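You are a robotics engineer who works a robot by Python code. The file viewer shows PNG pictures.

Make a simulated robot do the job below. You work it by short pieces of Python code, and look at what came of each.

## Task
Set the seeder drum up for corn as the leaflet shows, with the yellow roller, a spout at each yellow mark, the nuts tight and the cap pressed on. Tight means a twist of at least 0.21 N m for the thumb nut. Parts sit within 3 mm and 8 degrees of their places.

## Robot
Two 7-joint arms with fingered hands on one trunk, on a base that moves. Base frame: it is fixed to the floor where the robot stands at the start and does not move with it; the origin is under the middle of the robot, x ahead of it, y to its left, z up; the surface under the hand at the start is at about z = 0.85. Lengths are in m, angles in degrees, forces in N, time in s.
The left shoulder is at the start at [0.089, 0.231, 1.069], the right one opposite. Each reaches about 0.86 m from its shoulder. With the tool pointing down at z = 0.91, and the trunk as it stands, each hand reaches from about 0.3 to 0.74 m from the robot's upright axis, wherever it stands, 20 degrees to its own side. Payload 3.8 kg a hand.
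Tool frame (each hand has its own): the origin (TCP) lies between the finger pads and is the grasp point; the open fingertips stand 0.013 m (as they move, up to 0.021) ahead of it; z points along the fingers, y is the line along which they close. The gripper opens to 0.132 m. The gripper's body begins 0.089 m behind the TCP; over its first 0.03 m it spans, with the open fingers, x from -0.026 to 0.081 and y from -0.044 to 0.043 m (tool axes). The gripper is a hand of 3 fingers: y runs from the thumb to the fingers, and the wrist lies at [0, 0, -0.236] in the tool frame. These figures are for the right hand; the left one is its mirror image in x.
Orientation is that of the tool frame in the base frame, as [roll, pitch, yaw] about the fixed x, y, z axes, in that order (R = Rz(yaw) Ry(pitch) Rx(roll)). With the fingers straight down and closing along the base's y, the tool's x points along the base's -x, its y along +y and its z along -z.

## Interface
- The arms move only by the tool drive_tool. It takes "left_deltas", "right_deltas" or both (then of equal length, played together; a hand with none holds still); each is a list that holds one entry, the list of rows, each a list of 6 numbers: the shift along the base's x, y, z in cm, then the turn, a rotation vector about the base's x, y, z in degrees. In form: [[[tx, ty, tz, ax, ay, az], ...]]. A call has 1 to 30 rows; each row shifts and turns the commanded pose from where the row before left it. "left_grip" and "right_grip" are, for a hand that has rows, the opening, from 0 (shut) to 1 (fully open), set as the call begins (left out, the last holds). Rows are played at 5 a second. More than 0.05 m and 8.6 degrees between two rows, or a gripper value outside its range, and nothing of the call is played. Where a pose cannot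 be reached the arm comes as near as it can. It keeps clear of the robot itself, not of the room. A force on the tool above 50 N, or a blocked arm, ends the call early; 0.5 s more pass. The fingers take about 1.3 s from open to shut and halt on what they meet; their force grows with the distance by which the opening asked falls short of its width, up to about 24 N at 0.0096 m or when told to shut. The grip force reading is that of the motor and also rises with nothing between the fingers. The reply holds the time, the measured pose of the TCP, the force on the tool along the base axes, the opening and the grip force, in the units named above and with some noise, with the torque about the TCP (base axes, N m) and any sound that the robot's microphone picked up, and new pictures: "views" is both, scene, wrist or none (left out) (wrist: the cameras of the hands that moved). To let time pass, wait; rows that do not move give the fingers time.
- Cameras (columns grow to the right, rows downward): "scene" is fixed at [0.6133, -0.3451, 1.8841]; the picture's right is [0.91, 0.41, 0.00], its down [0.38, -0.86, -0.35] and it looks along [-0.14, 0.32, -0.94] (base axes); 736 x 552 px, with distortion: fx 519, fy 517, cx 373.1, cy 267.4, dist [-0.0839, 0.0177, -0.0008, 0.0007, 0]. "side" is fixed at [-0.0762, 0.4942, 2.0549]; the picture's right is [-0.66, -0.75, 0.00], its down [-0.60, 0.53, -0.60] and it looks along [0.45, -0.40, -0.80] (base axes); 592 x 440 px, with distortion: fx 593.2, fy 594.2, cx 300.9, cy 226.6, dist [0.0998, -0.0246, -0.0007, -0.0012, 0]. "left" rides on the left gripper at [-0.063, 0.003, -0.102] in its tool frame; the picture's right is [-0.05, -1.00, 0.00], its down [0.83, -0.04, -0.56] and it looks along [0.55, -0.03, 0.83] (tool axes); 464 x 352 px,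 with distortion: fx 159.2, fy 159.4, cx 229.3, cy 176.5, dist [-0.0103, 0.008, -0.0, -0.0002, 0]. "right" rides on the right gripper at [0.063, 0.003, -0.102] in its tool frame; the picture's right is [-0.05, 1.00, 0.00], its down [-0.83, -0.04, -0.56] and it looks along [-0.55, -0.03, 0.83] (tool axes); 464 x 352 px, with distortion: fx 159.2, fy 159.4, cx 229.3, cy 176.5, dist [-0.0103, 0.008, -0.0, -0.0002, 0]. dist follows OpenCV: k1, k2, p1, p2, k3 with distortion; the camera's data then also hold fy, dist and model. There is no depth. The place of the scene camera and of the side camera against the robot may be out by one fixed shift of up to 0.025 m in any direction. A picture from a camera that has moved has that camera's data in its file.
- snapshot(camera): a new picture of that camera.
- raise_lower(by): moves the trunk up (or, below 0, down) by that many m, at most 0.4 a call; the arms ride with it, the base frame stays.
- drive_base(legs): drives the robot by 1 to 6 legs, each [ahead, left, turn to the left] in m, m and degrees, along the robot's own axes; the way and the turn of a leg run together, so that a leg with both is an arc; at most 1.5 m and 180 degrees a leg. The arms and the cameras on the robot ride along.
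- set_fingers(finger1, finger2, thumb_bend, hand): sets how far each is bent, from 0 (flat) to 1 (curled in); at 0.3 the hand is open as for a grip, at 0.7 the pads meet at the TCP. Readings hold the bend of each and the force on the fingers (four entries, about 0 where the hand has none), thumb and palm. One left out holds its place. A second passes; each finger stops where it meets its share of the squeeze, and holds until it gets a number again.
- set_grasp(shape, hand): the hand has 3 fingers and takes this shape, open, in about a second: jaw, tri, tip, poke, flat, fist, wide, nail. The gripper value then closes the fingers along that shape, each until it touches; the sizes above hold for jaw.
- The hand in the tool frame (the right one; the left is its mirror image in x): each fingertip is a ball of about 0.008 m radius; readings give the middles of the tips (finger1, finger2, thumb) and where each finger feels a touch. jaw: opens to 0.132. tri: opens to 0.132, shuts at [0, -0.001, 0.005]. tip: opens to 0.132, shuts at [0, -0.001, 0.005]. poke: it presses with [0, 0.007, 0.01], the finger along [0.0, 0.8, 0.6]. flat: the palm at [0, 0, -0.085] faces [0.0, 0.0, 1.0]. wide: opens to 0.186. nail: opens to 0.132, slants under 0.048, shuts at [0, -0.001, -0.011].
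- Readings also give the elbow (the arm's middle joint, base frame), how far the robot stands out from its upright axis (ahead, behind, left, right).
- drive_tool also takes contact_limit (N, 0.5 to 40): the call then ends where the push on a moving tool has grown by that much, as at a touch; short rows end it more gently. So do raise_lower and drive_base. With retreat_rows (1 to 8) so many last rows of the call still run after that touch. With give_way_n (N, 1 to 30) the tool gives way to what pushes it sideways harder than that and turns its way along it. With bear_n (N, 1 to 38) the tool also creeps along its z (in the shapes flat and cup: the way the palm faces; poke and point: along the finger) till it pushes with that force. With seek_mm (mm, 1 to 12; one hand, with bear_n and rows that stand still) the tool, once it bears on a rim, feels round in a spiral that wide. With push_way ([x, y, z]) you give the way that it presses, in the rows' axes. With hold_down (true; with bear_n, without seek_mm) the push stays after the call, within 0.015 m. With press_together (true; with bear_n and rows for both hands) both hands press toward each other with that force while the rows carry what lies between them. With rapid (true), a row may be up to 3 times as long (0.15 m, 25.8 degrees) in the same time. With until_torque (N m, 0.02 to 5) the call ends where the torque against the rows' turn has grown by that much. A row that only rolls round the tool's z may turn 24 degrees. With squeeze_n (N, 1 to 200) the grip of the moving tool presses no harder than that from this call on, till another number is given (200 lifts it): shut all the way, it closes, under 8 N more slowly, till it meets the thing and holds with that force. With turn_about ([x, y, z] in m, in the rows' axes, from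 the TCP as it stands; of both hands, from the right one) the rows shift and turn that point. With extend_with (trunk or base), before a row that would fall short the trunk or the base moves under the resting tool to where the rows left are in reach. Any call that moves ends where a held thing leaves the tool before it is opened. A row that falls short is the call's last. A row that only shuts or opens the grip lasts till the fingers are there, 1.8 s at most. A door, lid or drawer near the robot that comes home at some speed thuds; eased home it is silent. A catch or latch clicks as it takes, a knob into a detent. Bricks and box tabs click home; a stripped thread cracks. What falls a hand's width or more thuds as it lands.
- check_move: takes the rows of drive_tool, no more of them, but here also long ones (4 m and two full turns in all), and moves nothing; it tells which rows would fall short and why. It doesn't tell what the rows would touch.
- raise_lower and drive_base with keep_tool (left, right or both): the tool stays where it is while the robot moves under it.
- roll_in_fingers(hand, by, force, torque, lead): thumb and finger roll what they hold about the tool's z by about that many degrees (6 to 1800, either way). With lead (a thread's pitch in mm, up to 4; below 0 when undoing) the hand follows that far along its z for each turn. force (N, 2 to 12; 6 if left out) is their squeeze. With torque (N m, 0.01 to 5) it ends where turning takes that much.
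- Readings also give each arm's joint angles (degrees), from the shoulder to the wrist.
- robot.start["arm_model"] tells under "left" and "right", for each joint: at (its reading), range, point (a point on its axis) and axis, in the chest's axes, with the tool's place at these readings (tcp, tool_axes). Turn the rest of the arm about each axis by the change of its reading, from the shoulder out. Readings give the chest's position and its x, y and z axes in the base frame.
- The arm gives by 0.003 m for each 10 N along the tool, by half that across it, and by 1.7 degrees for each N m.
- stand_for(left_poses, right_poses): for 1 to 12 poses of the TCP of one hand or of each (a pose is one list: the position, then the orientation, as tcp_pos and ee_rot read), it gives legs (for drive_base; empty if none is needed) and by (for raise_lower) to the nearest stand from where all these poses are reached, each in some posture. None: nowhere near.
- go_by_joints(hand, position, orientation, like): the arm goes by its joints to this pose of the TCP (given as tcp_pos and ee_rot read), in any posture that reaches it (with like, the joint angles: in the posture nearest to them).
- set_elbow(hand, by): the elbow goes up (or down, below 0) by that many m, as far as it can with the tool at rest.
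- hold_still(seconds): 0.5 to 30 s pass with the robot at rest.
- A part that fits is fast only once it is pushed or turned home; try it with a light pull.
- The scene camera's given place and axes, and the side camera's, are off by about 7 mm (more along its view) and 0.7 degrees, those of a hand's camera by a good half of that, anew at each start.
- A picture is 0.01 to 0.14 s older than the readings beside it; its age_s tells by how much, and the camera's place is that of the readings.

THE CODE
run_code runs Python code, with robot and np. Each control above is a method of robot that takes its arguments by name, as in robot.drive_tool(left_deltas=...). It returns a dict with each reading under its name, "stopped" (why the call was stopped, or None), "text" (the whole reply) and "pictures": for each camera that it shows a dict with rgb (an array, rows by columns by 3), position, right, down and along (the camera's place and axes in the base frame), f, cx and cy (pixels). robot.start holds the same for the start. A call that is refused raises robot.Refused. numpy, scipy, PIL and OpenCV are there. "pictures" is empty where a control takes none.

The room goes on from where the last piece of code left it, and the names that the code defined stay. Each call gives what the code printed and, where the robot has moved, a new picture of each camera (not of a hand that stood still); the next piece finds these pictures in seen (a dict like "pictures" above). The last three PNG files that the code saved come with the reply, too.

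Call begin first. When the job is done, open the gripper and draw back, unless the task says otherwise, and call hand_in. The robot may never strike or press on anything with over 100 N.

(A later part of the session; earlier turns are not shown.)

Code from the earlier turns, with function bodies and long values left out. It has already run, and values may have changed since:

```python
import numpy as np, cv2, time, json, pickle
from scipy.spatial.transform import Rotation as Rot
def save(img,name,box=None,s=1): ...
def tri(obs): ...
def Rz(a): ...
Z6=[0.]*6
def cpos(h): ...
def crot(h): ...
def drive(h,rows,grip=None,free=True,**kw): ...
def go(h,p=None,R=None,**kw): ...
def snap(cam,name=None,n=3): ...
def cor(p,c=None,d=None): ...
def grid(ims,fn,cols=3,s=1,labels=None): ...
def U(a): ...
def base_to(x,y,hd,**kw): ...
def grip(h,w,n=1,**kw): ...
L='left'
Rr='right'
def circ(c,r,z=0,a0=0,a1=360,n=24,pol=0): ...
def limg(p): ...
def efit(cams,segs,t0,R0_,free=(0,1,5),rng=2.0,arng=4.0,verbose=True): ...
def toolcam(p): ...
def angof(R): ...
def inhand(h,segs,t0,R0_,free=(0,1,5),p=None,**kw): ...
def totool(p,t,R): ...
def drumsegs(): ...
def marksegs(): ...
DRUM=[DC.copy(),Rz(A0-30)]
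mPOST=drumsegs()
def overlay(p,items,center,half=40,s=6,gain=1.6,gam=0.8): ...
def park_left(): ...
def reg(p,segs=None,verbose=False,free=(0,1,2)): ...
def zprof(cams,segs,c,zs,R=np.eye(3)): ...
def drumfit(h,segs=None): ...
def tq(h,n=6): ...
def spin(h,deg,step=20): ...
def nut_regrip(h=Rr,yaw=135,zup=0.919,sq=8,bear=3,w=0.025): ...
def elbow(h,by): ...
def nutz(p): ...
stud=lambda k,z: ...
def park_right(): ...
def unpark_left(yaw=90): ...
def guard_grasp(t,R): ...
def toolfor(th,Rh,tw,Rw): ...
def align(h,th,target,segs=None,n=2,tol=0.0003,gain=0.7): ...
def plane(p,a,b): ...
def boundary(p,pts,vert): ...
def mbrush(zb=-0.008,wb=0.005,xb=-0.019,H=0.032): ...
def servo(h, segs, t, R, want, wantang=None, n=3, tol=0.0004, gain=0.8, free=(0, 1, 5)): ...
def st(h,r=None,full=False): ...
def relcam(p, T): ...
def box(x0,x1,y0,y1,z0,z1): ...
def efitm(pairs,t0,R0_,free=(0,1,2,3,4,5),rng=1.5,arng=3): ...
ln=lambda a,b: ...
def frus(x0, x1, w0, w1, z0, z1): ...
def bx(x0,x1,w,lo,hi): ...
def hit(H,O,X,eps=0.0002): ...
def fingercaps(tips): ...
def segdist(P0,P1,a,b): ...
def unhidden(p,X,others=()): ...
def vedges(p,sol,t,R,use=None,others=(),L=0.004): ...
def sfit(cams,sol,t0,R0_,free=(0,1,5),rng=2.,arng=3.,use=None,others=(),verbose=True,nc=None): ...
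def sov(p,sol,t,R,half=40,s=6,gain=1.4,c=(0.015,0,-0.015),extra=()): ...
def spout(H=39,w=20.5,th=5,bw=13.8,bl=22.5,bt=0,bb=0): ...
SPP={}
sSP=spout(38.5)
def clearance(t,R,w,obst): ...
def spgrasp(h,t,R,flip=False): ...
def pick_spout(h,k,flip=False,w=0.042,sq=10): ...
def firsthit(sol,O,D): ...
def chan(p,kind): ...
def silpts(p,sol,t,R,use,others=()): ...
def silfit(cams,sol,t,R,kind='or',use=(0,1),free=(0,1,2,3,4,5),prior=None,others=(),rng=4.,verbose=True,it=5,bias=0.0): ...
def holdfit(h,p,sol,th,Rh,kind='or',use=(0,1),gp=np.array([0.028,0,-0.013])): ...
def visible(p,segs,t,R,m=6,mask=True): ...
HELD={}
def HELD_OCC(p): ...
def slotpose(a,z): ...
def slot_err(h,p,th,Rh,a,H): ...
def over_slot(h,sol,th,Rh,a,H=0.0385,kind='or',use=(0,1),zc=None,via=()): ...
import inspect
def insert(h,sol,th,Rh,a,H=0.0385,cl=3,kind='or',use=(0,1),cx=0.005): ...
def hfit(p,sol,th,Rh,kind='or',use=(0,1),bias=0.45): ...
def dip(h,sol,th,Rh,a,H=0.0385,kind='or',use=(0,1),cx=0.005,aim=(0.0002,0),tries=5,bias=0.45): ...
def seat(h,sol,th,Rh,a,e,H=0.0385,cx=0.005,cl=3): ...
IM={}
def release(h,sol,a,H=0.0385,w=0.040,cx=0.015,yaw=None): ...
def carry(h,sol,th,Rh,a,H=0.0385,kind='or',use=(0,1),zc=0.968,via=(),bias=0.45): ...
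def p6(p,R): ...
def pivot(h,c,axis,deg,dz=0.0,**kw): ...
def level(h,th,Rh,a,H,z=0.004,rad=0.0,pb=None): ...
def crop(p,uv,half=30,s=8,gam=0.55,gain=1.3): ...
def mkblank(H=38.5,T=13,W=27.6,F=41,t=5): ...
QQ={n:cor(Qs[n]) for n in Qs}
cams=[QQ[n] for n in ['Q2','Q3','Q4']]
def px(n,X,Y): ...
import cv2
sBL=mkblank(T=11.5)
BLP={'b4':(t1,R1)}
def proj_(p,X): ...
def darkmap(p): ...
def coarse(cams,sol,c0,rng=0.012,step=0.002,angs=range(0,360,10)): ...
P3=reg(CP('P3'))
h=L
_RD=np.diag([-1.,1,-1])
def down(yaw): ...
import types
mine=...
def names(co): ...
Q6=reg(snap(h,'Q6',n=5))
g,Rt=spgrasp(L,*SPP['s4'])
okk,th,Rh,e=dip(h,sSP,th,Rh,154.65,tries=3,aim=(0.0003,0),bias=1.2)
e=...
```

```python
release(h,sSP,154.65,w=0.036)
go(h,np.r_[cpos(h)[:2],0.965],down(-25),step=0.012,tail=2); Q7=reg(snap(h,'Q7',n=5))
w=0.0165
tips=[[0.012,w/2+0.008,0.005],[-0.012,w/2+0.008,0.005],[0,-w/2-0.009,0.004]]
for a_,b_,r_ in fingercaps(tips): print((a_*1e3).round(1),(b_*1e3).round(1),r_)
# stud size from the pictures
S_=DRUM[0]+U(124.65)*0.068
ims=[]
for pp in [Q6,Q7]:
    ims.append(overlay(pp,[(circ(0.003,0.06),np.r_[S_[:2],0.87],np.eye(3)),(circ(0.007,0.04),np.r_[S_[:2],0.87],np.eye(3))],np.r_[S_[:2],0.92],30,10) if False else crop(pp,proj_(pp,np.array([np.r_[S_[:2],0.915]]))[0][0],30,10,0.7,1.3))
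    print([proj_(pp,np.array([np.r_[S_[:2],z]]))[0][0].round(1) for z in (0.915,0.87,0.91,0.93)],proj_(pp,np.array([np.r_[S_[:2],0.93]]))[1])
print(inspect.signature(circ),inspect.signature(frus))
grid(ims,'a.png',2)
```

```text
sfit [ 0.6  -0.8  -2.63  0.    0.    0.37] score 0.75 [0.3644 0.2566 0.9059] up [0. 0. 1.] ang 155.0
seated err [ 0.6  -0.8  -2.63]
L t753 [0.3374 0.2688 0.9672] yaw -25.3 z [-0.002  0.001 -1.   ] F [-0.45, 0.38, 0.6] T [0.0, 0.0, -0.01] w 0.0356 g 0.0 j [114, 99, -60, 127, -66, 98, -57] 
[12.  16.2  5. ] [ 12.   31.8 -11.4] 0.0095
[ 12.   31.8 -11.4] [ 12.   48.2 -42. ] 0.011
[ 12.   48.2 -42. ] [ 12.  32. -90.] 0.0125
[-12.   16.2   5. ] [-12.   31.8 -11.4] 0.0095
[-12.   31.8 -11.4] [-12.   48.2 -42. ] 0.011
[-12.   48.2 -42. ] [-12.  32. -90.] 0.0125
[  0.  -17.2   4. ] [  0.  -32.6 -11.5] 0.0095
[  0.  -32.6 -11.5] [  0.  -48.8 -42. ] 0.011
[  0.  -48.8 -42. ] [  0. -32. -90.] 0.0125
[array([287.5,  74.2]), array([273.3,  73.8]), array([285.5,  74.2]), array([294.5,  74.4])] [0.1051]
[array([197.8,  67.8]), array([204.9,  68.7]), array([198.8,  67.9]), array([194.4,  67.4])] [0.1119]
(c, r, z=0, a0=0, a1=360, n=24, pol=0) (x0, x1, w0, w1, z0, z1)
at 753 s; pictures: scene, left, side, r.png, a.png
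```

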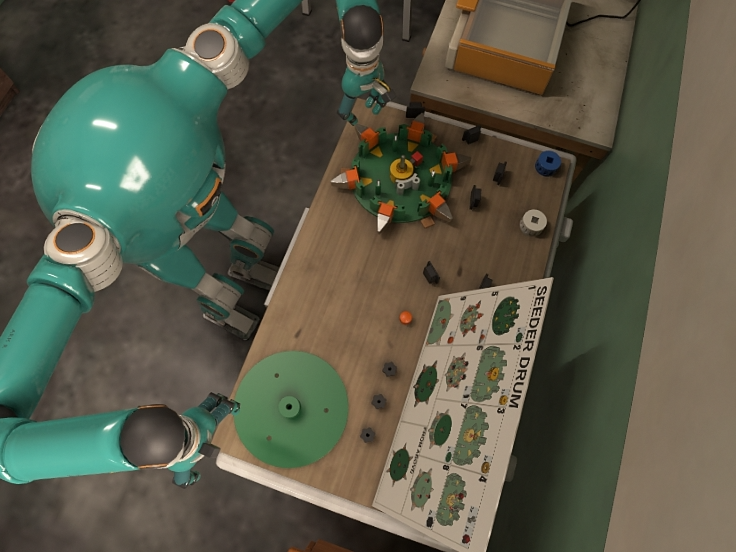

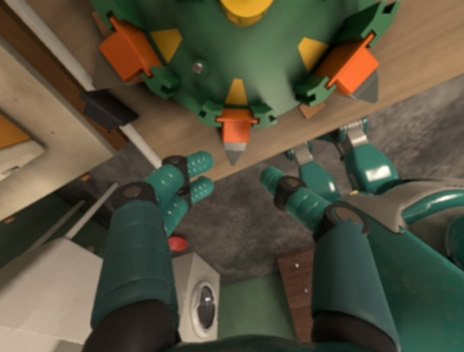

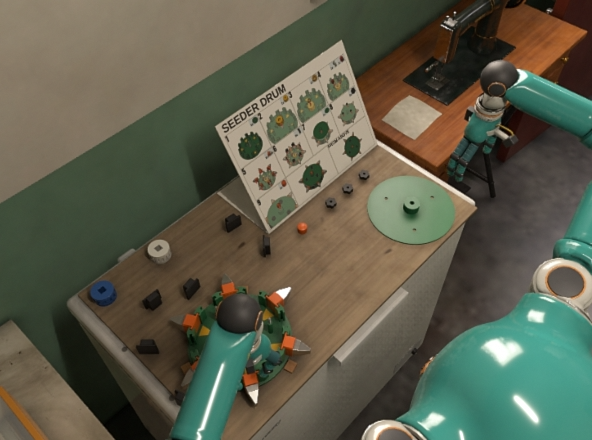

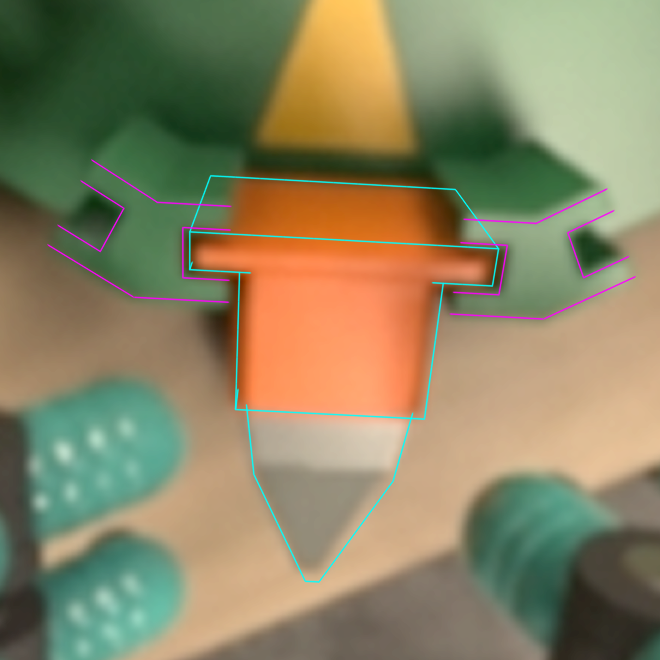

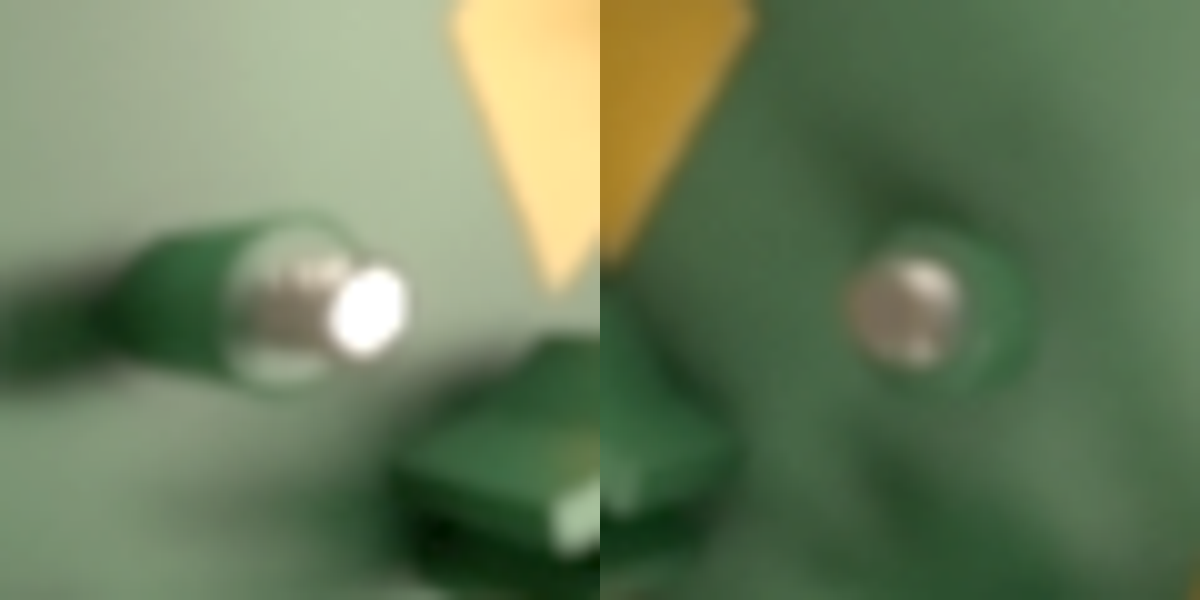

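```python
sc=cor(snap('scene',n=3)); sd=cor(snap('side',n=3))
print('leaflet top-left',tri([(sc,(553,277)),(sd,(216,122))]),'bottom-left',tri([(sc,(440,295)),(sd,(272,232))]))
cs=[QQ['Q2'],QQ['Q3'],QQ['Q4']]
t,R=coarse(cs,sBL,(0.602,0.025),rng=0.012,step=0.004,angs=range(0,360,15)); t,R=coarse(cs,sBL,t+R[:,0]*0.005,rng=0.003,step=0.0015,angs=np.arange(-12,13,4)+angof(R))
t,R=sfit(cs,sBL,t,R,free=(0,1,5),rng=1.2,arng=3); BLP['b5']=(t,R)
go(h,np.r_[cpos(h)[:2],1.0],step=0.015,quiet=True)
go(h,(0.47,0.10,1.0),down(30),step=0.025,astep=8,quiet=True)
base_to(0.0,-0.05,0)
grip(h,0.05)
go(h,(0.60,0.028,0.945),down(70),step=0.02,astep=8,tail=2)
p=cor(snap(h,'T5',n=5)); t,R=sfit([p]+cs,sBL,t,R,free=(0,1,5),rng=1.2,arng=3)
grid([sov(c_,sBL,t,R,35,7,2.2,c=(0.005,0,-0.015)) for c_ in [p]+cs],'a.png',4)
```

```text
leaflet top-left (array([ 0.7782, -0.0049,  1.1366]), [0.17035895374648655, 0.11805717677491265]) bottom-left (array([ 0.6279, -0.0163,  0.8751]), [2.746035340070078, 2.2584216483600654])
sfit [2.52 0.12 0.   0.   0.   3.54] score 1.06 [0.6012 0.0213 0.9005] up [0. 0. 1.] ang -127.5
[0.0021, -0.0485, 0.3] [0.0486, -0.0485, 1.0544] None
L t758 [0.5221 0.0731 1.0007] yaw 30.0 z [ 0.001  0.002 -1.   ] F [0.22, -0.24, 0.09] T [0.03, 0.0, 0.01] w 0.0357 g 0.1 j [128, 59, -70, 92, -73, 103, 4] 
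R t758 [ 0.4366 -0.4633  1.0206] yaw 0.6 z [-0.002  0.002 -1.   ] F [-0.11, -0.05, 0.12] T [-0.02, 0.0, 0.02] w 0.0964 g 0.0 j [117, 105, -64, 103, 111, -108, -60] 
L t761 [0.5996 0.0283 0.945 ] yaw 70.2 z [-0.     0.004 -1.   ] F [0.4, 0.07, -0.33] T [0.0, 0.04, -0.01] w 0.0497 g 0.1 j [127, 45, -76, 70, -79, 97, 34] 
sfit [-1.32 -1.56  0.    0.    0.    0.27] score 1.03 [0.6008 0.0233 0.9005] up [0. 0. 1.] ang -127.2
at 761 s; pictures: scene, right, left, side, a.png
```

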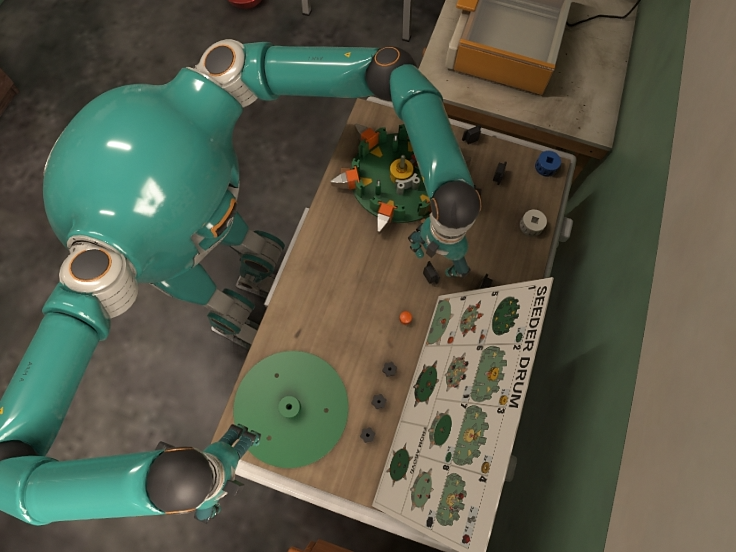

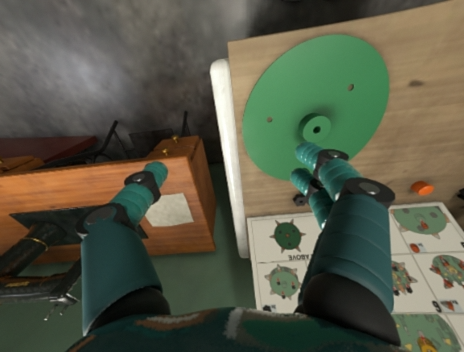

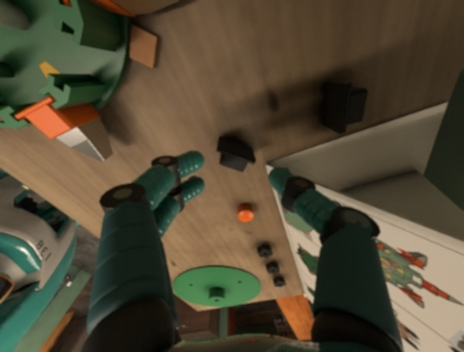

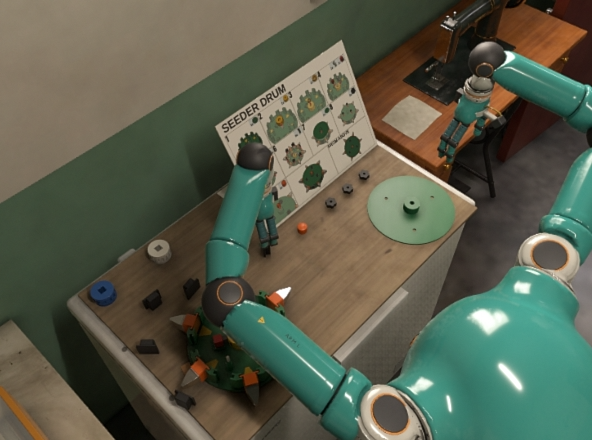

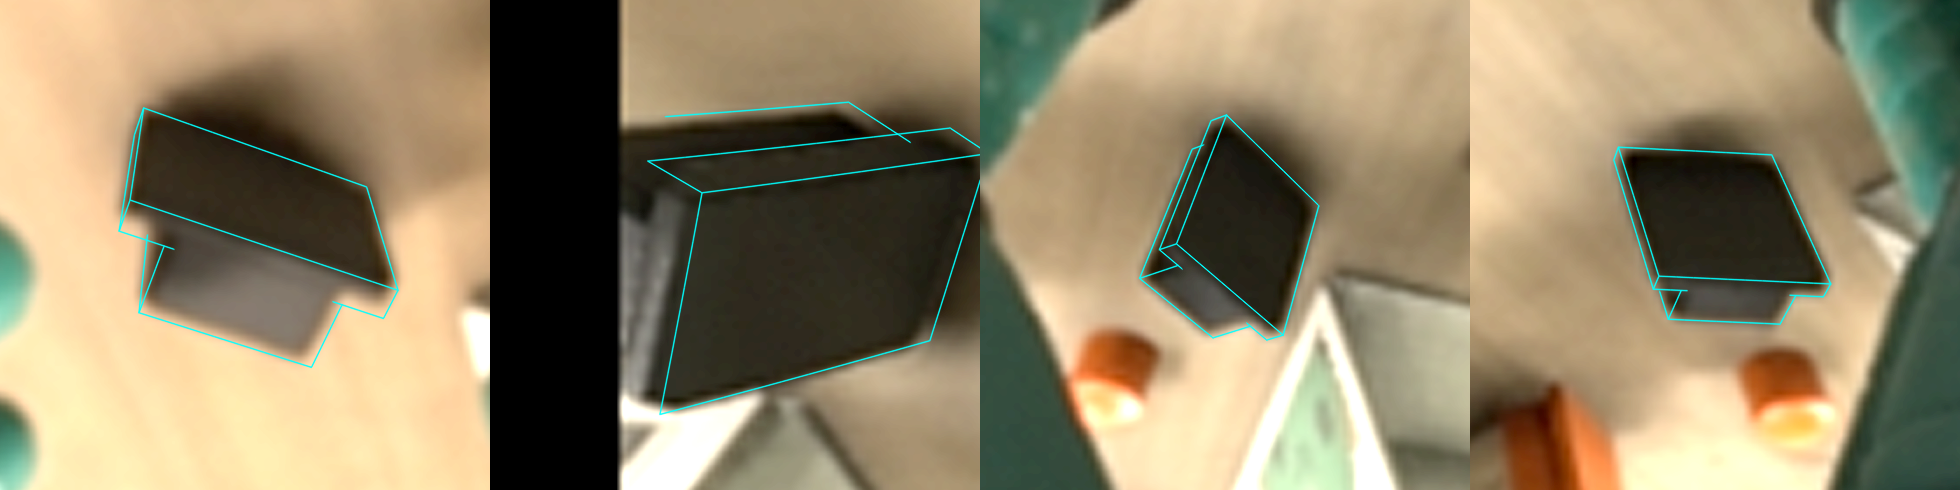

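```python
BLP['b5']=(t,R)
def blgrasp(t,R,mode,depth=0.007,dyaw=0,along=0.0,out=0.0):
    Rt=down(angof(R)+(-90 if mode=='A' else 90)+dyaw)
    return t+R@np.array([0.00575+out,along,-depth+0.0047])+Rt[:,1]*0.0005,Rt
BB={L:-0.6,Rr:-0.35}
def bfit(p,th,Rh,zs=0.3,verbose=True):
    c=toolcam(p); h=p['cam']
    return silfit([c],sBL,th,Rh,'blk',(0,1),bias=BB[h],prior=(th,Rh,np.array([2,2,zs,3,3,3.])),rng=3,it=5,verbose=verbose)
def approach_blank(h,k,mode,w=0.028,**kw):
    t,R=BLP[k]; g,Rt=blgrasp(t,R,mode,**kw)
    grip(h,w)
    go(h,np.r_[g[:2],0.922],Rt,step=0.012,tail=2,quiet=True)
    p=cor(snap(h,n=4)); t,R=sfit([p],sBL,t,R,rng=1.0,arng=1.5); im0=sov(p,sBL,t,R,40,6,2.0,c=(0.005,0,-0.015))
    g2,Rt=blgrasp(t,R,mode,**kw); g2=g2+(cpos(h)-p['T'][0])*[.7,.7,0]
    r=go(h,g2,Rt,step=0.004,contact_limit=2.5,tail=2)
    p=cor(snap(h,n=4)); t,R=sfit([p],sBL,t,R,rng=1.0,arng=1.5); th0,Rh0=totool(p,t,R); print('before',(th0*1e3).round(1),Rot.from_matrix(Rh0).as_euler('xyz',degrees=True).round(1))
    grid([im0,sov(p,sBL,t,R,40,6,2.0,c=(0.005,0,-0.015))],'a.png',2); BLP[k]=(t,R)
    return th0,Rh0,r
t,R=BLP['b5']; g,Rt=blgrasp(t,R,'A')
go(h,np.r_[g[:2],0.945],Rt,step=0.02,astep=8,tail=1)
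th0,Rh0,r=approach_blank(h,'b5','A'); st(h,full=True)
```

```text
L t763 [0.5955 0.0194 0.9441] yaw 142.8 z [-0.005 -0.001 -1.   ] F [0.2, -1.3, -0.2] T [0.05, -0.01, 0.01] w 0.0497 g 0.0 j [130, 44, -83, 70, -74, 94, 107] 
sfit [-1.19  0.33  0.    0.    0.   -1.44] score 0.70 [0.6018 0.024  0.9005] up [0. 0. 1.] ang -128.6
L t768 [0.5987 0.0205 0.9002] yaw 141.4 z [ 0.001  0.004 -1.   ] F [-0.33, 0.07, -0.1] T [-0.01, 0.0, 0.0] w 0.0274 g 0.0 j [126, 44, -84, 73, -77, 89, 107] 
sfit [-0.93 -0.49  0.    0.    0.    1.98] score 0.60 [0.602  0.0251 0.9005] up [0. 0. 1.] ang -126.6
before [-0.4 -6.6 -1.2] [-180.     0.2   87.9]
L t768 [0.5987 0.0205 0.9002] yaw 141.4 z [ 0.001  0.004 -1.   ] F [-0.33, 0.07, -0.1] T [-0.01, 0.0, 0.0] w 0.0274 g 0.0 j [126, 44, -84, 73, -77, 89, 107] 
   el [0.4053, 0.2452, 1.1339] tips [[-0.0117, 0.0218, 0.0052], [0.0117, 0.0218, 0.0047], [-0.0002, -0.0227, 0.0045]] ff [0.1, 0.0, 0.0, 0.0, 0.1, 0.0] bend [0.62, 0.62, 0.61]
at 768 s; pictures: scene, left, side, a.png
```

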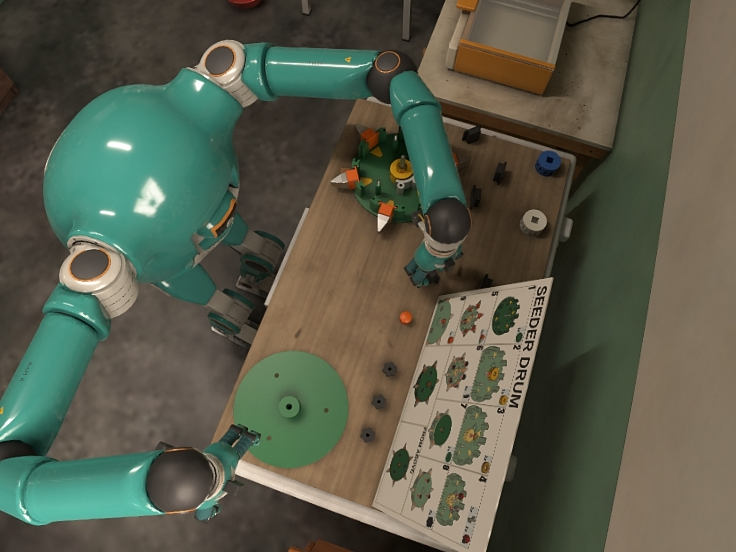

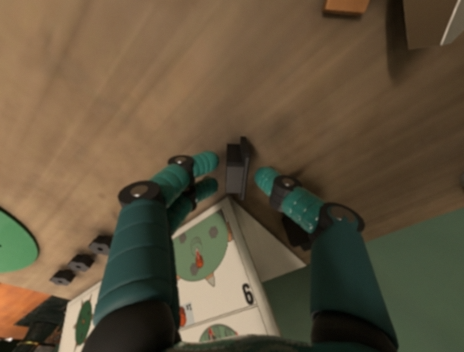

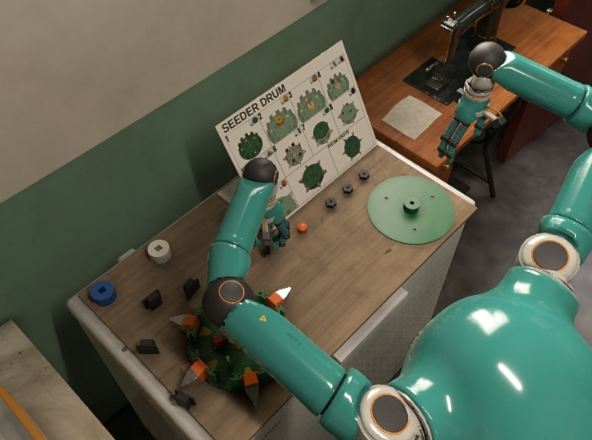

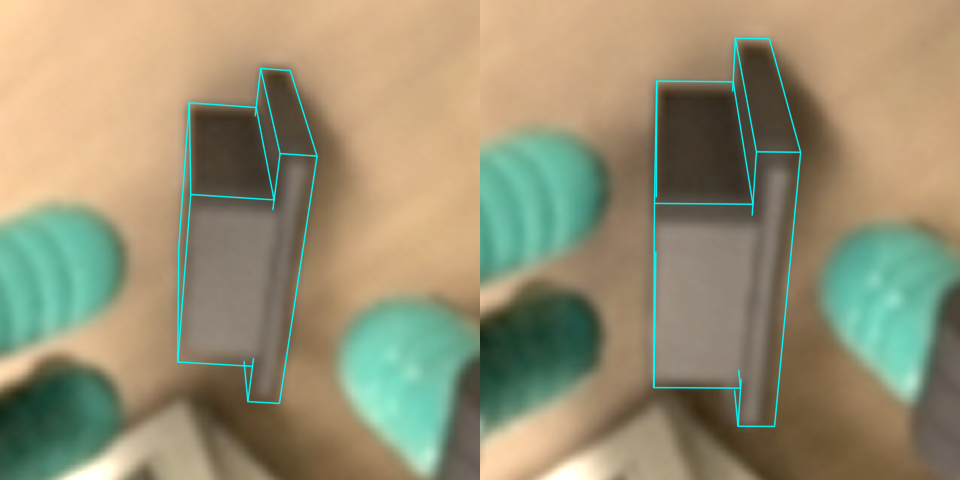

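```python
def close_blank(h,th0,Rh0,sq=8,lift=0.02):
    grip(h,0.020); grip(h,0,squeeze_n=3); drive(h,[Z6]*2); grip(h,0,squeeze_n=sq); drive(h,[Z6]*2); st(h,full=True)
    c=toolcam(snap(h,n=4)); t1_,R1_=sfit([c],sBL,th0,Rh0,free=(0,1,5),rng=1.0,arng=2.5)
    go(h,cpos(h)+[0,0,lift],step=0.005,tail=3); st(h,full=True)
    p=snap(h,n=5); c2=toolcam(p); t2,R2=sfit([c2],sBL,t1_,R1_,free=(0,1,3,4,5),rng=0.6,arng=1.5)
    t3,R3=bfit(p,t1_,R1_)
    grid([sov(c,sBL,t1_,R1_,40,6,2.0,c=(0.005,0,-0.015)),sov(c2,sBL,t2,R2,40,6,2.0,c=(0.005,0,-0.015)),sov(c2,sBL,t3,R3,40,6,2.0,c=(0.005,0,-0.015))],'a.png',3)
    return (t1_,R1_),(t2,R2),(t3,R3)
F1,F2,F3=close_blank(h,th0,Rh0)
```

```text
L t771 [0.5987 0.0204 0.9002] yaw 141.4 z [ 0.001  0.001 -1.   ] F [-0.02, -0.09, 0.14] T [-0.01, -0.02, 0.0] w 0.0127 g 8.5 j [126, 44, -84, 73, -77, 89, 107] 
   el [0.4053, 0.2452, 1.1339] tips [[-0.0118, 0.0136, 0.0052], [0.0114, 0.0135, 0.0039], [0.0002, -0.0154, 0.0039]] ff [3.6, 3.9, 0.1, 0.0, 7.5, 0.0] bend [0.66, 0.66, 0.66]
   >> left_touch: [[-0.012, 0.0079, 0.005], [0.0111, 0.0084, 0.0049], [0.0007, -0.008, 0.0044]]
sfit [-0.25  1.07  0.    0.    0.   -2.61] score 0.66 [ 0.0007 -0.0068 -0.0012] up [-0.001 -0.003 -1.   ] ang 90.5
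L t773 [0.5993 0.0179 0.9182] yaw 141.2 z [ 0.001  0.001 -1.   ] F [0.24, -0.11, 0.08] T [-0.02, 0.04, 0.01] w 0.0127 g 8.0 j [128, 44, -83, 72, -76, 92, 106] 
L t773 [0.5993 0.0179 0.9182] yaw 141.2 z [ 0.001  0.001 -1.   ] F [0.24, -0.11, 0.08] T [-0.02, 0.04, 0.01] w 0.0127 g 8.0 j [128, 44, -83, 72, -76, 92, 106] 
   el [0.4055, 0.2473, 1.1376] tips [[-0.0118, 0.0136, 0.0052], [0.0114, 0.0135, 0.0039], [0.0002, -0.0154, 0.0039]] ff [3.5, 3.9, 0.0, 0.0, 7.4, 0.1] bend [0.66, 0.66, 0.66]
   >> left_touch: [[-0.012, 0.0074, 0.0048], [0.011, 0.0078, 0.0049], [0.0003, -0.0081, 0.0043]]
sfit [ 0.11 -1.35  0.    3.13  1.59  2.38] score 0.76 [-0.0007 -0.0068 -0.0012] up [-0.055  0.025 -0.998] ang 88.1
sil [ 0.0003 -0.0052 -0.0012] up [ 0.013  0.    -1.   ] ang 89.1 n 49 mean 0.36 mad 0.47
at 773 s; pictures: scene, left, side, a.png
```

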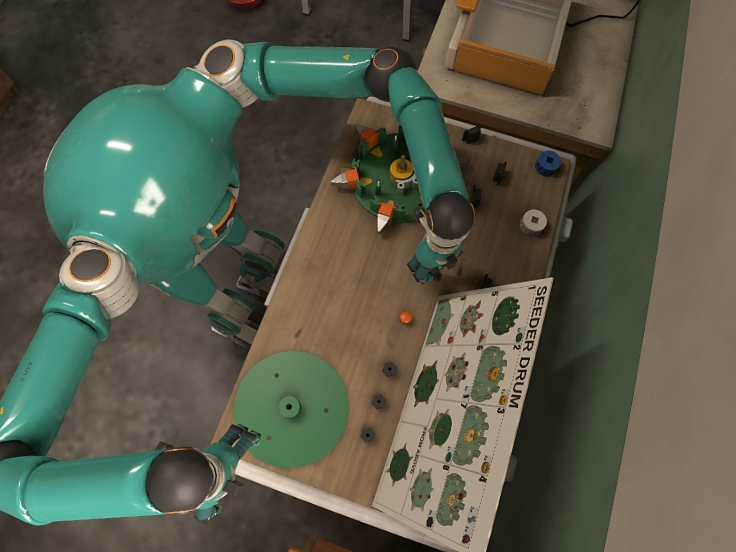

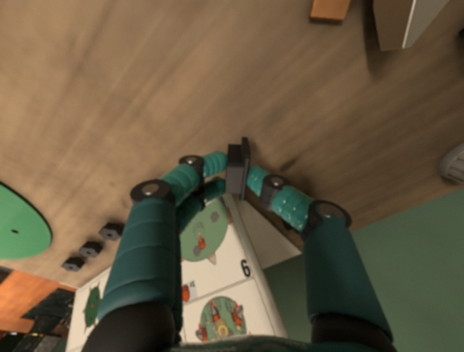

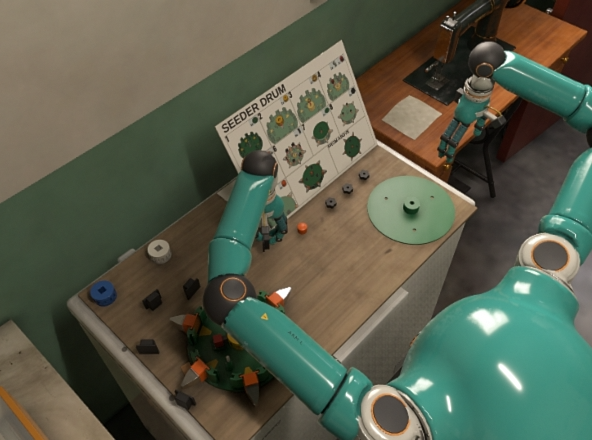

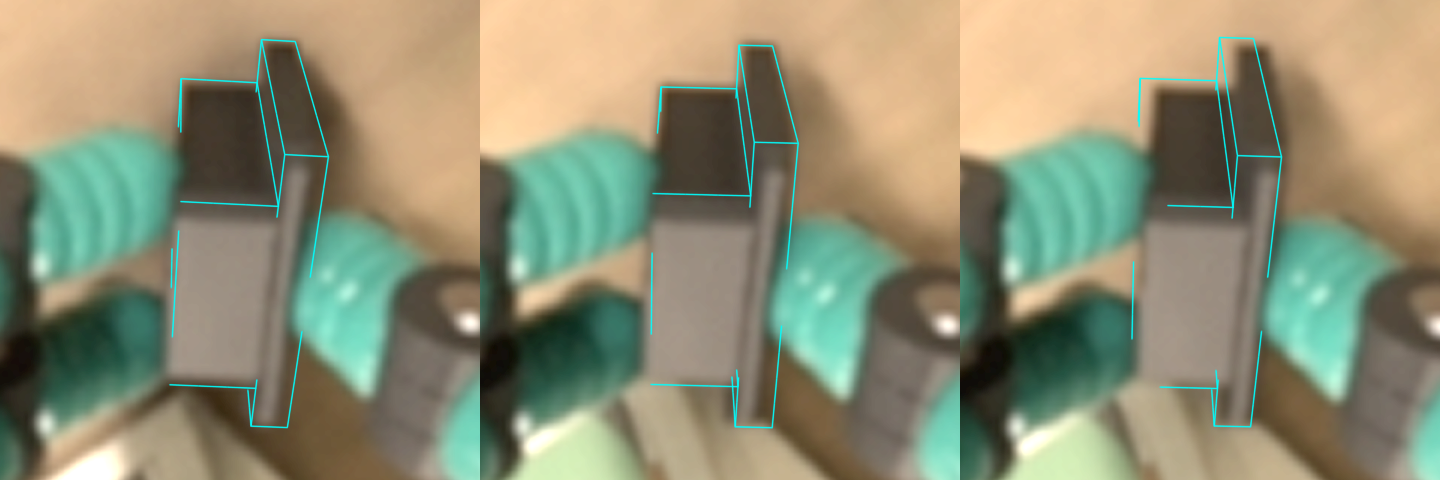

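```python
from scipy.ndimage import map_coordinates
from scipy.optimize import least_squares
def silpts(p,sol,t,R,ds=1.0):
    UV=[proj_(p,s['V']@R.T+t)[0] for s in sol]; HI=[cv2.convexHull(np.float32(u),returnPoints=False)[:,0] for u in UV]
    out=[]
    for k,(s,u,hi) in enumerate(zip(sol,UV,HI)):
        cen_=u[hi].mean(0)
        for i,j in zip(hi,np.roll(hi,-1)):
            d=u[j]-u[i]; ln=np.linalg.norm(d)
            if ln<3.5: continue
            n=np.array([d[1],-d[0]])/ln
            if n@(u[i]-cen_)<0: n=-n
            m=max(int((ln-3)/ds),1)
            for f in (np.linspace(1.6,ln-1.6,m) if m>1 else [ln/2]):
                q=u[i]+d*f/ln
                if any(cv2.pointPolygonTest(np.float32(UV[o][HI[o]]),tuple(map(float,q+n*z)),True)>-1.3 for o in range(len(sol)) if o!=k for z in (1.5,2.5)): continue
                out.append((s['V'][i]+(s['V'][j]-s['V'][i])*f/ln,n))
    return np.array([o[0] for o in out]),np.array([o[1] for o in out])
def dfit(cs,sol,t,R,sig=(2,2,0.3,3,3,3),it=4,gam=2.2,verbose=True,minratio=1.6,teal=True,rng=3.0):
    t0_,R0_=t.copy(),R.copy(); x=np.zeros(6); sig=np.array(sig,float)
    pose=lambda x:(t0_+x[:3]*1e-3,Rot.from_rotvec(np.radians(x[3:])).as_matrix()@R0_)
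    ss=np.arange(-rng,rng+0.01,0.25)
    for k in range(it):
        t,R=pose(x); obs=[]
        for p in cs:
            X,N=silpts(p,sol,t,R); uv=proj_(p,X@R.T+t)[0]; a=p['rgb'].astype(float)/255
            Q=uv[:,None]+N[:,None]*ss[None,:,None]; S=np.stack([map_coordinates(a[...,ch],[Q[...,1],Q[...,0]],order=1) for ch in range(3)],-1)
            Y=(S**gam).mean(2); keep=[];meas=[]
            for i in range(len(X)):
                y=Y[i]; g_=np.diff(y); j=int(np.argmax(g_)); lo=y[max(j-7,0):j+1].min(); hi=y[j+1:j+9].max()
                o_=S[i,-4:].mean(0)
                if hi<minratio*lo or hi-lo<0.008 or j<3 or j>len(g_)-4: continue
                if teal and o_[2]>o_[0]*1.15: continue
                w_=np.clip(g_[max(j-6,0):j+7],0,None); w_=np.clip(w_-0.2*w_.max(),0,None); sm=((ss[:-1]+0.125)[max(j-6,0):j+7]*w_).sum()/w_.sum()
                keep.append(i); meas.append(uv[i]+N[i]*sm)
            if keep: obs.append((p,X[keep],N[keep],np.array(meas)))
        def res(y):
            t,R=pose(y[:6]); r=[((m-proj_(p,X@R.T+t)[0])*N).sum(1)-y[6] for p,X,N,m in obs]
            return np.r_[np.concatenate(r)/0.6,y[:6]/sig,y[6]/0.3]
        s_=least_squares(res,np.r_[x,0],loss='soft_l1',f_scale=0.7); x=s_.x[:6]
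    t,R=pose(x); r=s_.fun[:-7]*0.6
    if verbose: print('dfit',(t*1e3).round(2),Rot.from_matrix(R).as_euler('xyz',degrees=True).round(1),'n',len(r),'bias %.2f mad %.2f'%(s_.x[6],np.median(np.abs(r))))
    return t,R
ims=[]
for gm in (2.2,1.0):
  for k in range(2):
    c=toolcam(snap(h,n=4)); th,Rh=dfit([c],sBL,*F1,gam=gm); ims.append(sov(c,sBL,th,Rh,36,7,2.0,c=(0.005,0,-0.015)))
grid(ims[::2],'a.png',2)
```

```text
dfit [-0.52 -5.93 -1.25] [-177.5   -1.    91.5] n 65 bias 0.08 mad 0.27
dfit [-0.54 -5.91 -1.26] [-177.5   -1.    91.5] n 65 bias 0.10 mad 0.24
dfit [-0.79 -6.1  -1.22] [-176.7   -2.3   89.5] n 43 bias 0.01 mad 0.13
dfit [-0.7  -6.05 -1.22] [-176.8   -2.3   89.6] n 43 bias 0.01 mad 0.11
at 773 s; pictures: a.png
```

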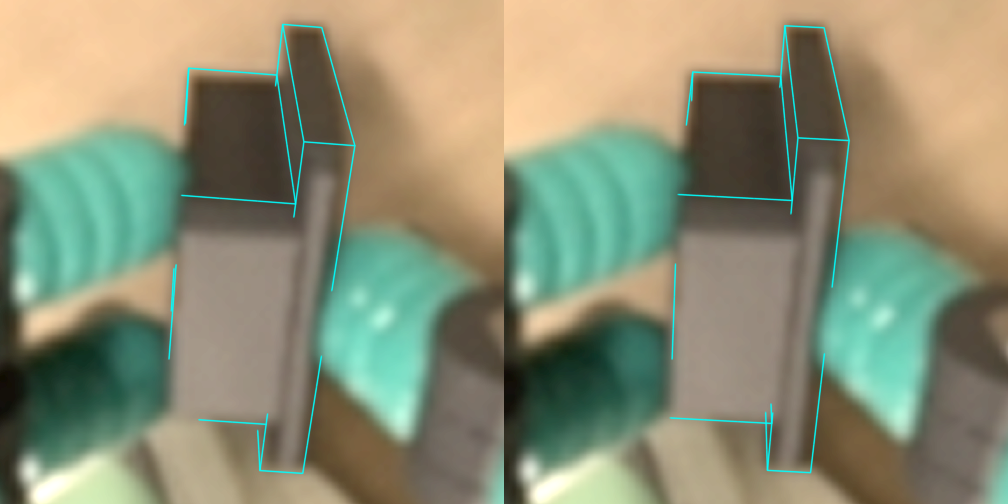

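```python
HELD[h]=(sBL,th,Rh)
go(h,np.r_[cpos(h)[:2],0.985],step=0.012,quiet=True)
go(h,(0.53,0.02,0.985),down(110),step=0.02,astep=6,tail=3)
def tipmean(h,n=8):
    return np.mean([robot.hold_still(seconds=0.5)[h+'_fingertips'] for i in range(n)],0)
ims=[]
Rn=Rot.from_euler('xyz',[180,0,90],degrees=True).as_matrix()
c=toolcam(snap(h,n=6))
for gm,tl in [(2.2,True),(2.2,False),(1.0,False)]:
    th,Rh=dfit([c],sBL,np.array([-0.0004,-0.0063,-0.0012]),Rn,sig=(2,2,0.3,2,2,2),gam=gm,teal=tl); ims.append(sov(c,sBL,th,Rh,36,7,2.0,c=(0.005,0,-0.015)))
    print('  bottom ends',((th+np.array([[0,0.0205,-0.0385],[0,-0.0205,-0.0385]])@Rh.T)*1e3).round(2).tolist())
grid(ims,'a.png',3); print((tipmean(h,4)*1e3).round(2))
```

```text
L t776 [0.5306 0.021  0.9845] yaw 110.2 z [-0.003 -0.003 -1.   ] F [-0.26, -0.16, -0.59] T [0.01, -0.01, -0.01] w 0.0127 g 7.9 j [132, 51, -76, 87, -72, 98, 86] 
dfit [-0.51 -6.11 -1.22] [-177.2   -1.6   90.1] n 92 bias 0.24 mad 0.14
  bottom ends [[21.83, -7.08, 36.23], [-19.13, -7.22, 38.21]]
dfit [-0.65 -6.04 -1.22] [-176.9   -1.8   90. ] n 96 bias 0.30 mad 0.13
  bottom ends [[21.87, -7.22, 36.11], [-19.07, -7.27, 38.3]]
dfit [ 0.29 -6.24 -1.22] [-178.2   -0.8   90.8] n 90 bias -0.09 mad 0.25
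  bottom ends [[22.02, -6.5, 36.59], [-18.95, -7.08, 37.91]]
[[-11.8  13.6   5.2]
 [ 11.4  13.5   3.9]
 [  0.2 -15.4   3.9]]
at 778 s; pictures: scene, left, side, a.png
```

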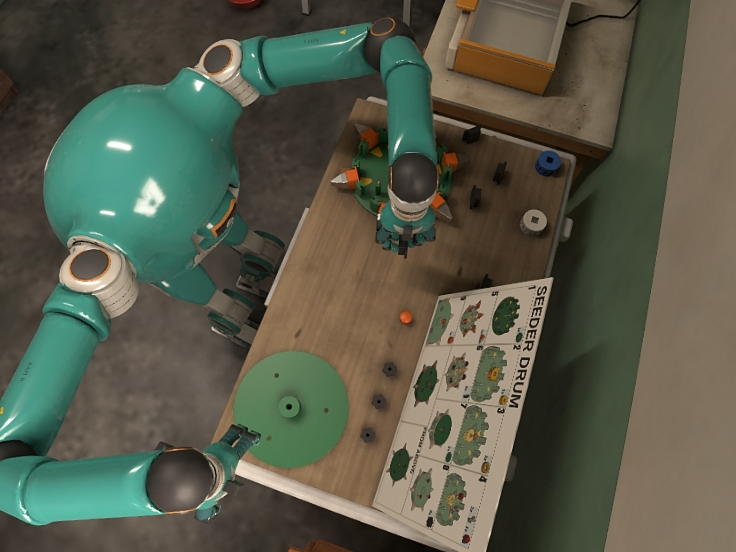

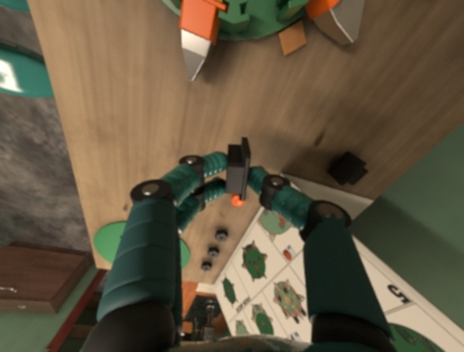

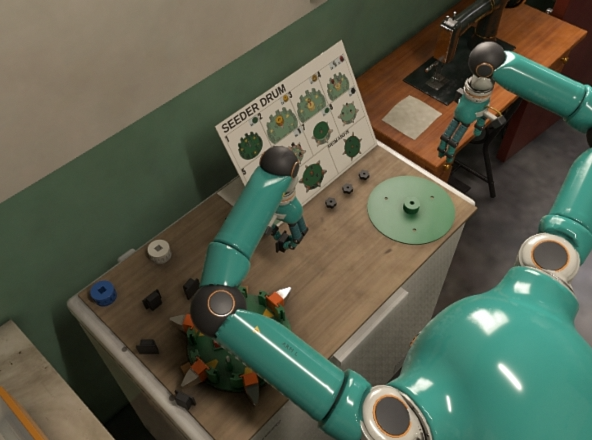

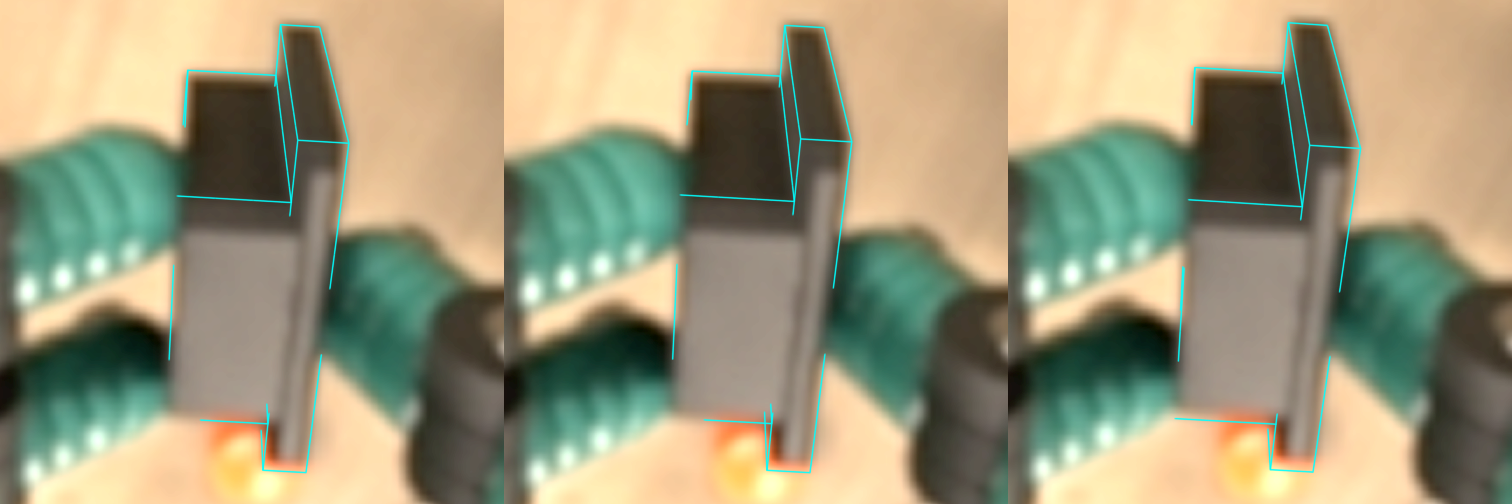

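```python
def chbox(x0,x1,w,H,ct,cb):
    V=[(x,s*y,z) for x in (x0,x1) for s in (-1,1) for y,z in [(w-ct,0),(w,-ct),(w,-H+cb),(w-cb,-H)]]
    return {'V':np.array(V)*1e-3}
for ct,cb in [(1.5,0.01),(1.5,1.5),(1.0,1.0),(2,2)]:
    m=[chbox(-2.5,2.5,20.5,38.5,ct,cb),chbox(2.5,14,13.8,38.5,ct,cb)]
    print(ct,cb,end=' '); th,Rh=dfit([c],m,np.array([-0.0004,-0.0063,-0.0012]),Rn,sig=(2,2,0.3,2,2,2),teal=False)
    print('  bottom ends',((th+np.array([[0,0.0205,-0.0385],[0,-0.0205,-0.0385]])@Rh.T)*1e3).round(2).tolist())
    print('  table:',end=' '); dfit(cams,m,*BLP['b4'],sig=(2,2,2,2,2,2),teal=False)
print(BLP['b4'][0],angof(BLP['b4'][1]))
grid([crop(QQ['Q1'],(405,38),40,8),crop(QQ['Q2'],(358,118),25,13),crop(P3,(435,22),40,8)],'a.png',3)
```

```text
1.5 0.01 dfit [ 0.66 -6.12 -1.35] [-179.    -1.7   90. ] n 88 bias 0.35 mad 0.15
  bottom ends [[21.82, -7.24, 36.78], [-19.18, -7.29, 37.48]]
  table: dfit [617.79 220.3  901.81] [ 0.1  0.6 14.7] n 195 bias 0.08 mad 0.28
1.5 1.5 dfit [ 0.77 -6.11 -1.43] [179.8  -1.7  90. ] n 88 bias 0.36 mad 0.16
  bottom ends [[21.16, -7.26, 37.11], [-19.84, -7.22, 37.0]]
  table: dfit [617.8  220.26 901.73] [ 0.3  0.5 14.7] n 186 bias 0.09 mad 0.28
1.0 1.0 dfit [ 0.3  -6.08 -1.32] [-179.    -1.7   89.9] n 91 bias 0.35 mad 0.13
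  bottom ends [[21.44, -7.27, 36.81], [-19.55, -7.24, 37.5]]
  table: dfit [617.76 220.38 901.64] [ 0.   0.5 14.8] n 194 bias 0.09 mad 0.29
2 2 dfit [ 1.14 -6.08 -1.55] [178.8  -1.8  89.8] n 89 bias 0.40 mad 0.23
  bottom ends [[20.83, -7.35, 37.35], [-20.17, -7.21, 36.5]]
  table: dfit [617.86 220.14 901.73] [ 0.5  0.5 14.7] n 182 bias 0.12 mad 0.27
[0.6174 0.2202 0.9005] 15.535198231109987
Traceback (most recent call last):
  File "code131", line 10, in <module>
    grid([crop(QQ['Q1'],(405,38),40,8),crop(QQ['Q2'],(358,118),25,13),crop(P3,(435,22),40,8)],'a.png',3)
    ~~~~^^^^^^^^^^^^^^^^^^^^^^^^^^^^^^^^^^^^^^^^^^^^^^^^^^^^^^^^^^^^^^^^^^^^^^^^^^^^^^^^^^^^^^^^^^^^^^^^
ValueError: all the input array dimensions except for the concatenation axis must match exactly, but along dimension 0, the array at index 0 has size 640 and the array at index 1 has size 650
at 778 s; pictures: none, as the robot has not moved
```

```python
sBLc=[chbox(-2.5,2.5,20.5,38.5,1.5,1.5),chbox(2.5,14,13.8,38.5,1.5,1.5)]
th,Rh=dfit([c],sBLc,np.array([0.0004,-0.0063,-0.0012]),Rn,sig=(2,2,0.3,2,1.0,2),teal=False); HELD[h]=(sBL,th,Rh)
HB=0.0385
def bshow(p,th,Rh,s=7):
    T=p['T']; return sov(p,sBL,T[0]+T[1]@th,T[1]@Rh,50,s,2.0,c=(0.003,0,-0.025),extra=[(visible(p,mPOST,*DRUM),*DRUM)])
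def bcarry(h,th,Rh,a,zc=0.985,via=()):
    HELD[h]=(sBL,th,Rh)
    tw,Rw=slotpose(a,0.925+HB); Rt=Rw@Rh.T; pt=tw-Rt@th
    go(h,np.r_[cpos(h)[:2],zc],step=0.012,quiet=True)
    for v in via: go(h,np.r_[v[0],v[1],zc],down(v[2]),step=0.02,astep=6,quiet=True)
    go(h,np.r_[pt[:2],zc],Rt,step=0.02,astep=6,quiet=True)
    go(h,pt,Rt,step=0.005,tail=2,contact_limit=3)
    slot_err(h,reg(snap(h,n=4)),th,Rh,a,HB)
    level(h,th,Rh,a,HB,z=0.005,pb=0.0)
    p=reg(snap(h,n=5)); e,rv=slot_err(h,p,th,Rh,a,HB); save(bshow(p,th,Rh,10),'a.png'); return p
base_to(-0.055,-0.04,0)
p=bcarry(h,th,Rh,184.65,via=[(0.38,0.08,100)])
dfit([toolcam(p)],sBLc,th,Rh,sig=(2,2,0.3,2,2,2),teal=False,minratio=1.3);
```

```text
dfit [ 0.77 -6.12 -1.41] [179.9  -1.7  90. ] n 88 bias 0.36 mad 0.16
[-0.0562, -0.0425, 0.0] [-0.0075, -0.0411, 1.0534] None
L t780 [0.4733 0.0261 0.9838] yaw 109.4 z [-0.002 -0.001 -1.   ] F [-0.17, 0.17, -0.25] T [0.0, -0.02, 0.01] w 0.0127 g 8.3 j [132, 51, -76, 87, -72, 98, 86] 
R t780 [ 0.3775 -0.4568  1.0196] yaw 0.2 z [-0.004  0.003 -1.   ] F [0.44, -0.03, 0.27] T [-0.01, 0.02, 0.03] w 0.0964 g 0.0 j [119, 105, -66, 103, 111, -108, -60] 
L t786 [0.3492 0.206  0.9631] yaw 94.5 z [-0.03  -0.002 -1.   ] F [-0.45, -0.42, -0.15] T [0.03, 0.0, -0.03] w 0.0132 g 7.8 j [122, 90, -69, 123, -66, 97, 68] 
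slot err rad,tan,z mm [-1.44 -0.24 15.49] rot [-0.1  0.  -0.2] reg [ 0.9  0.3 -0.3]
slot err rad,tan,z mm [ 1.23 -0.22  5.98] rot [-0.1 -0.  -0.2] reg [-0.2  0.4  0.5]
dfit [ 0.99 -6.41 -1.61] [178.4  -0.4  91.1] n 89 bias 0.24 mad 0.12
at 787 s; pictures: scene, right, left, side, a.png
```

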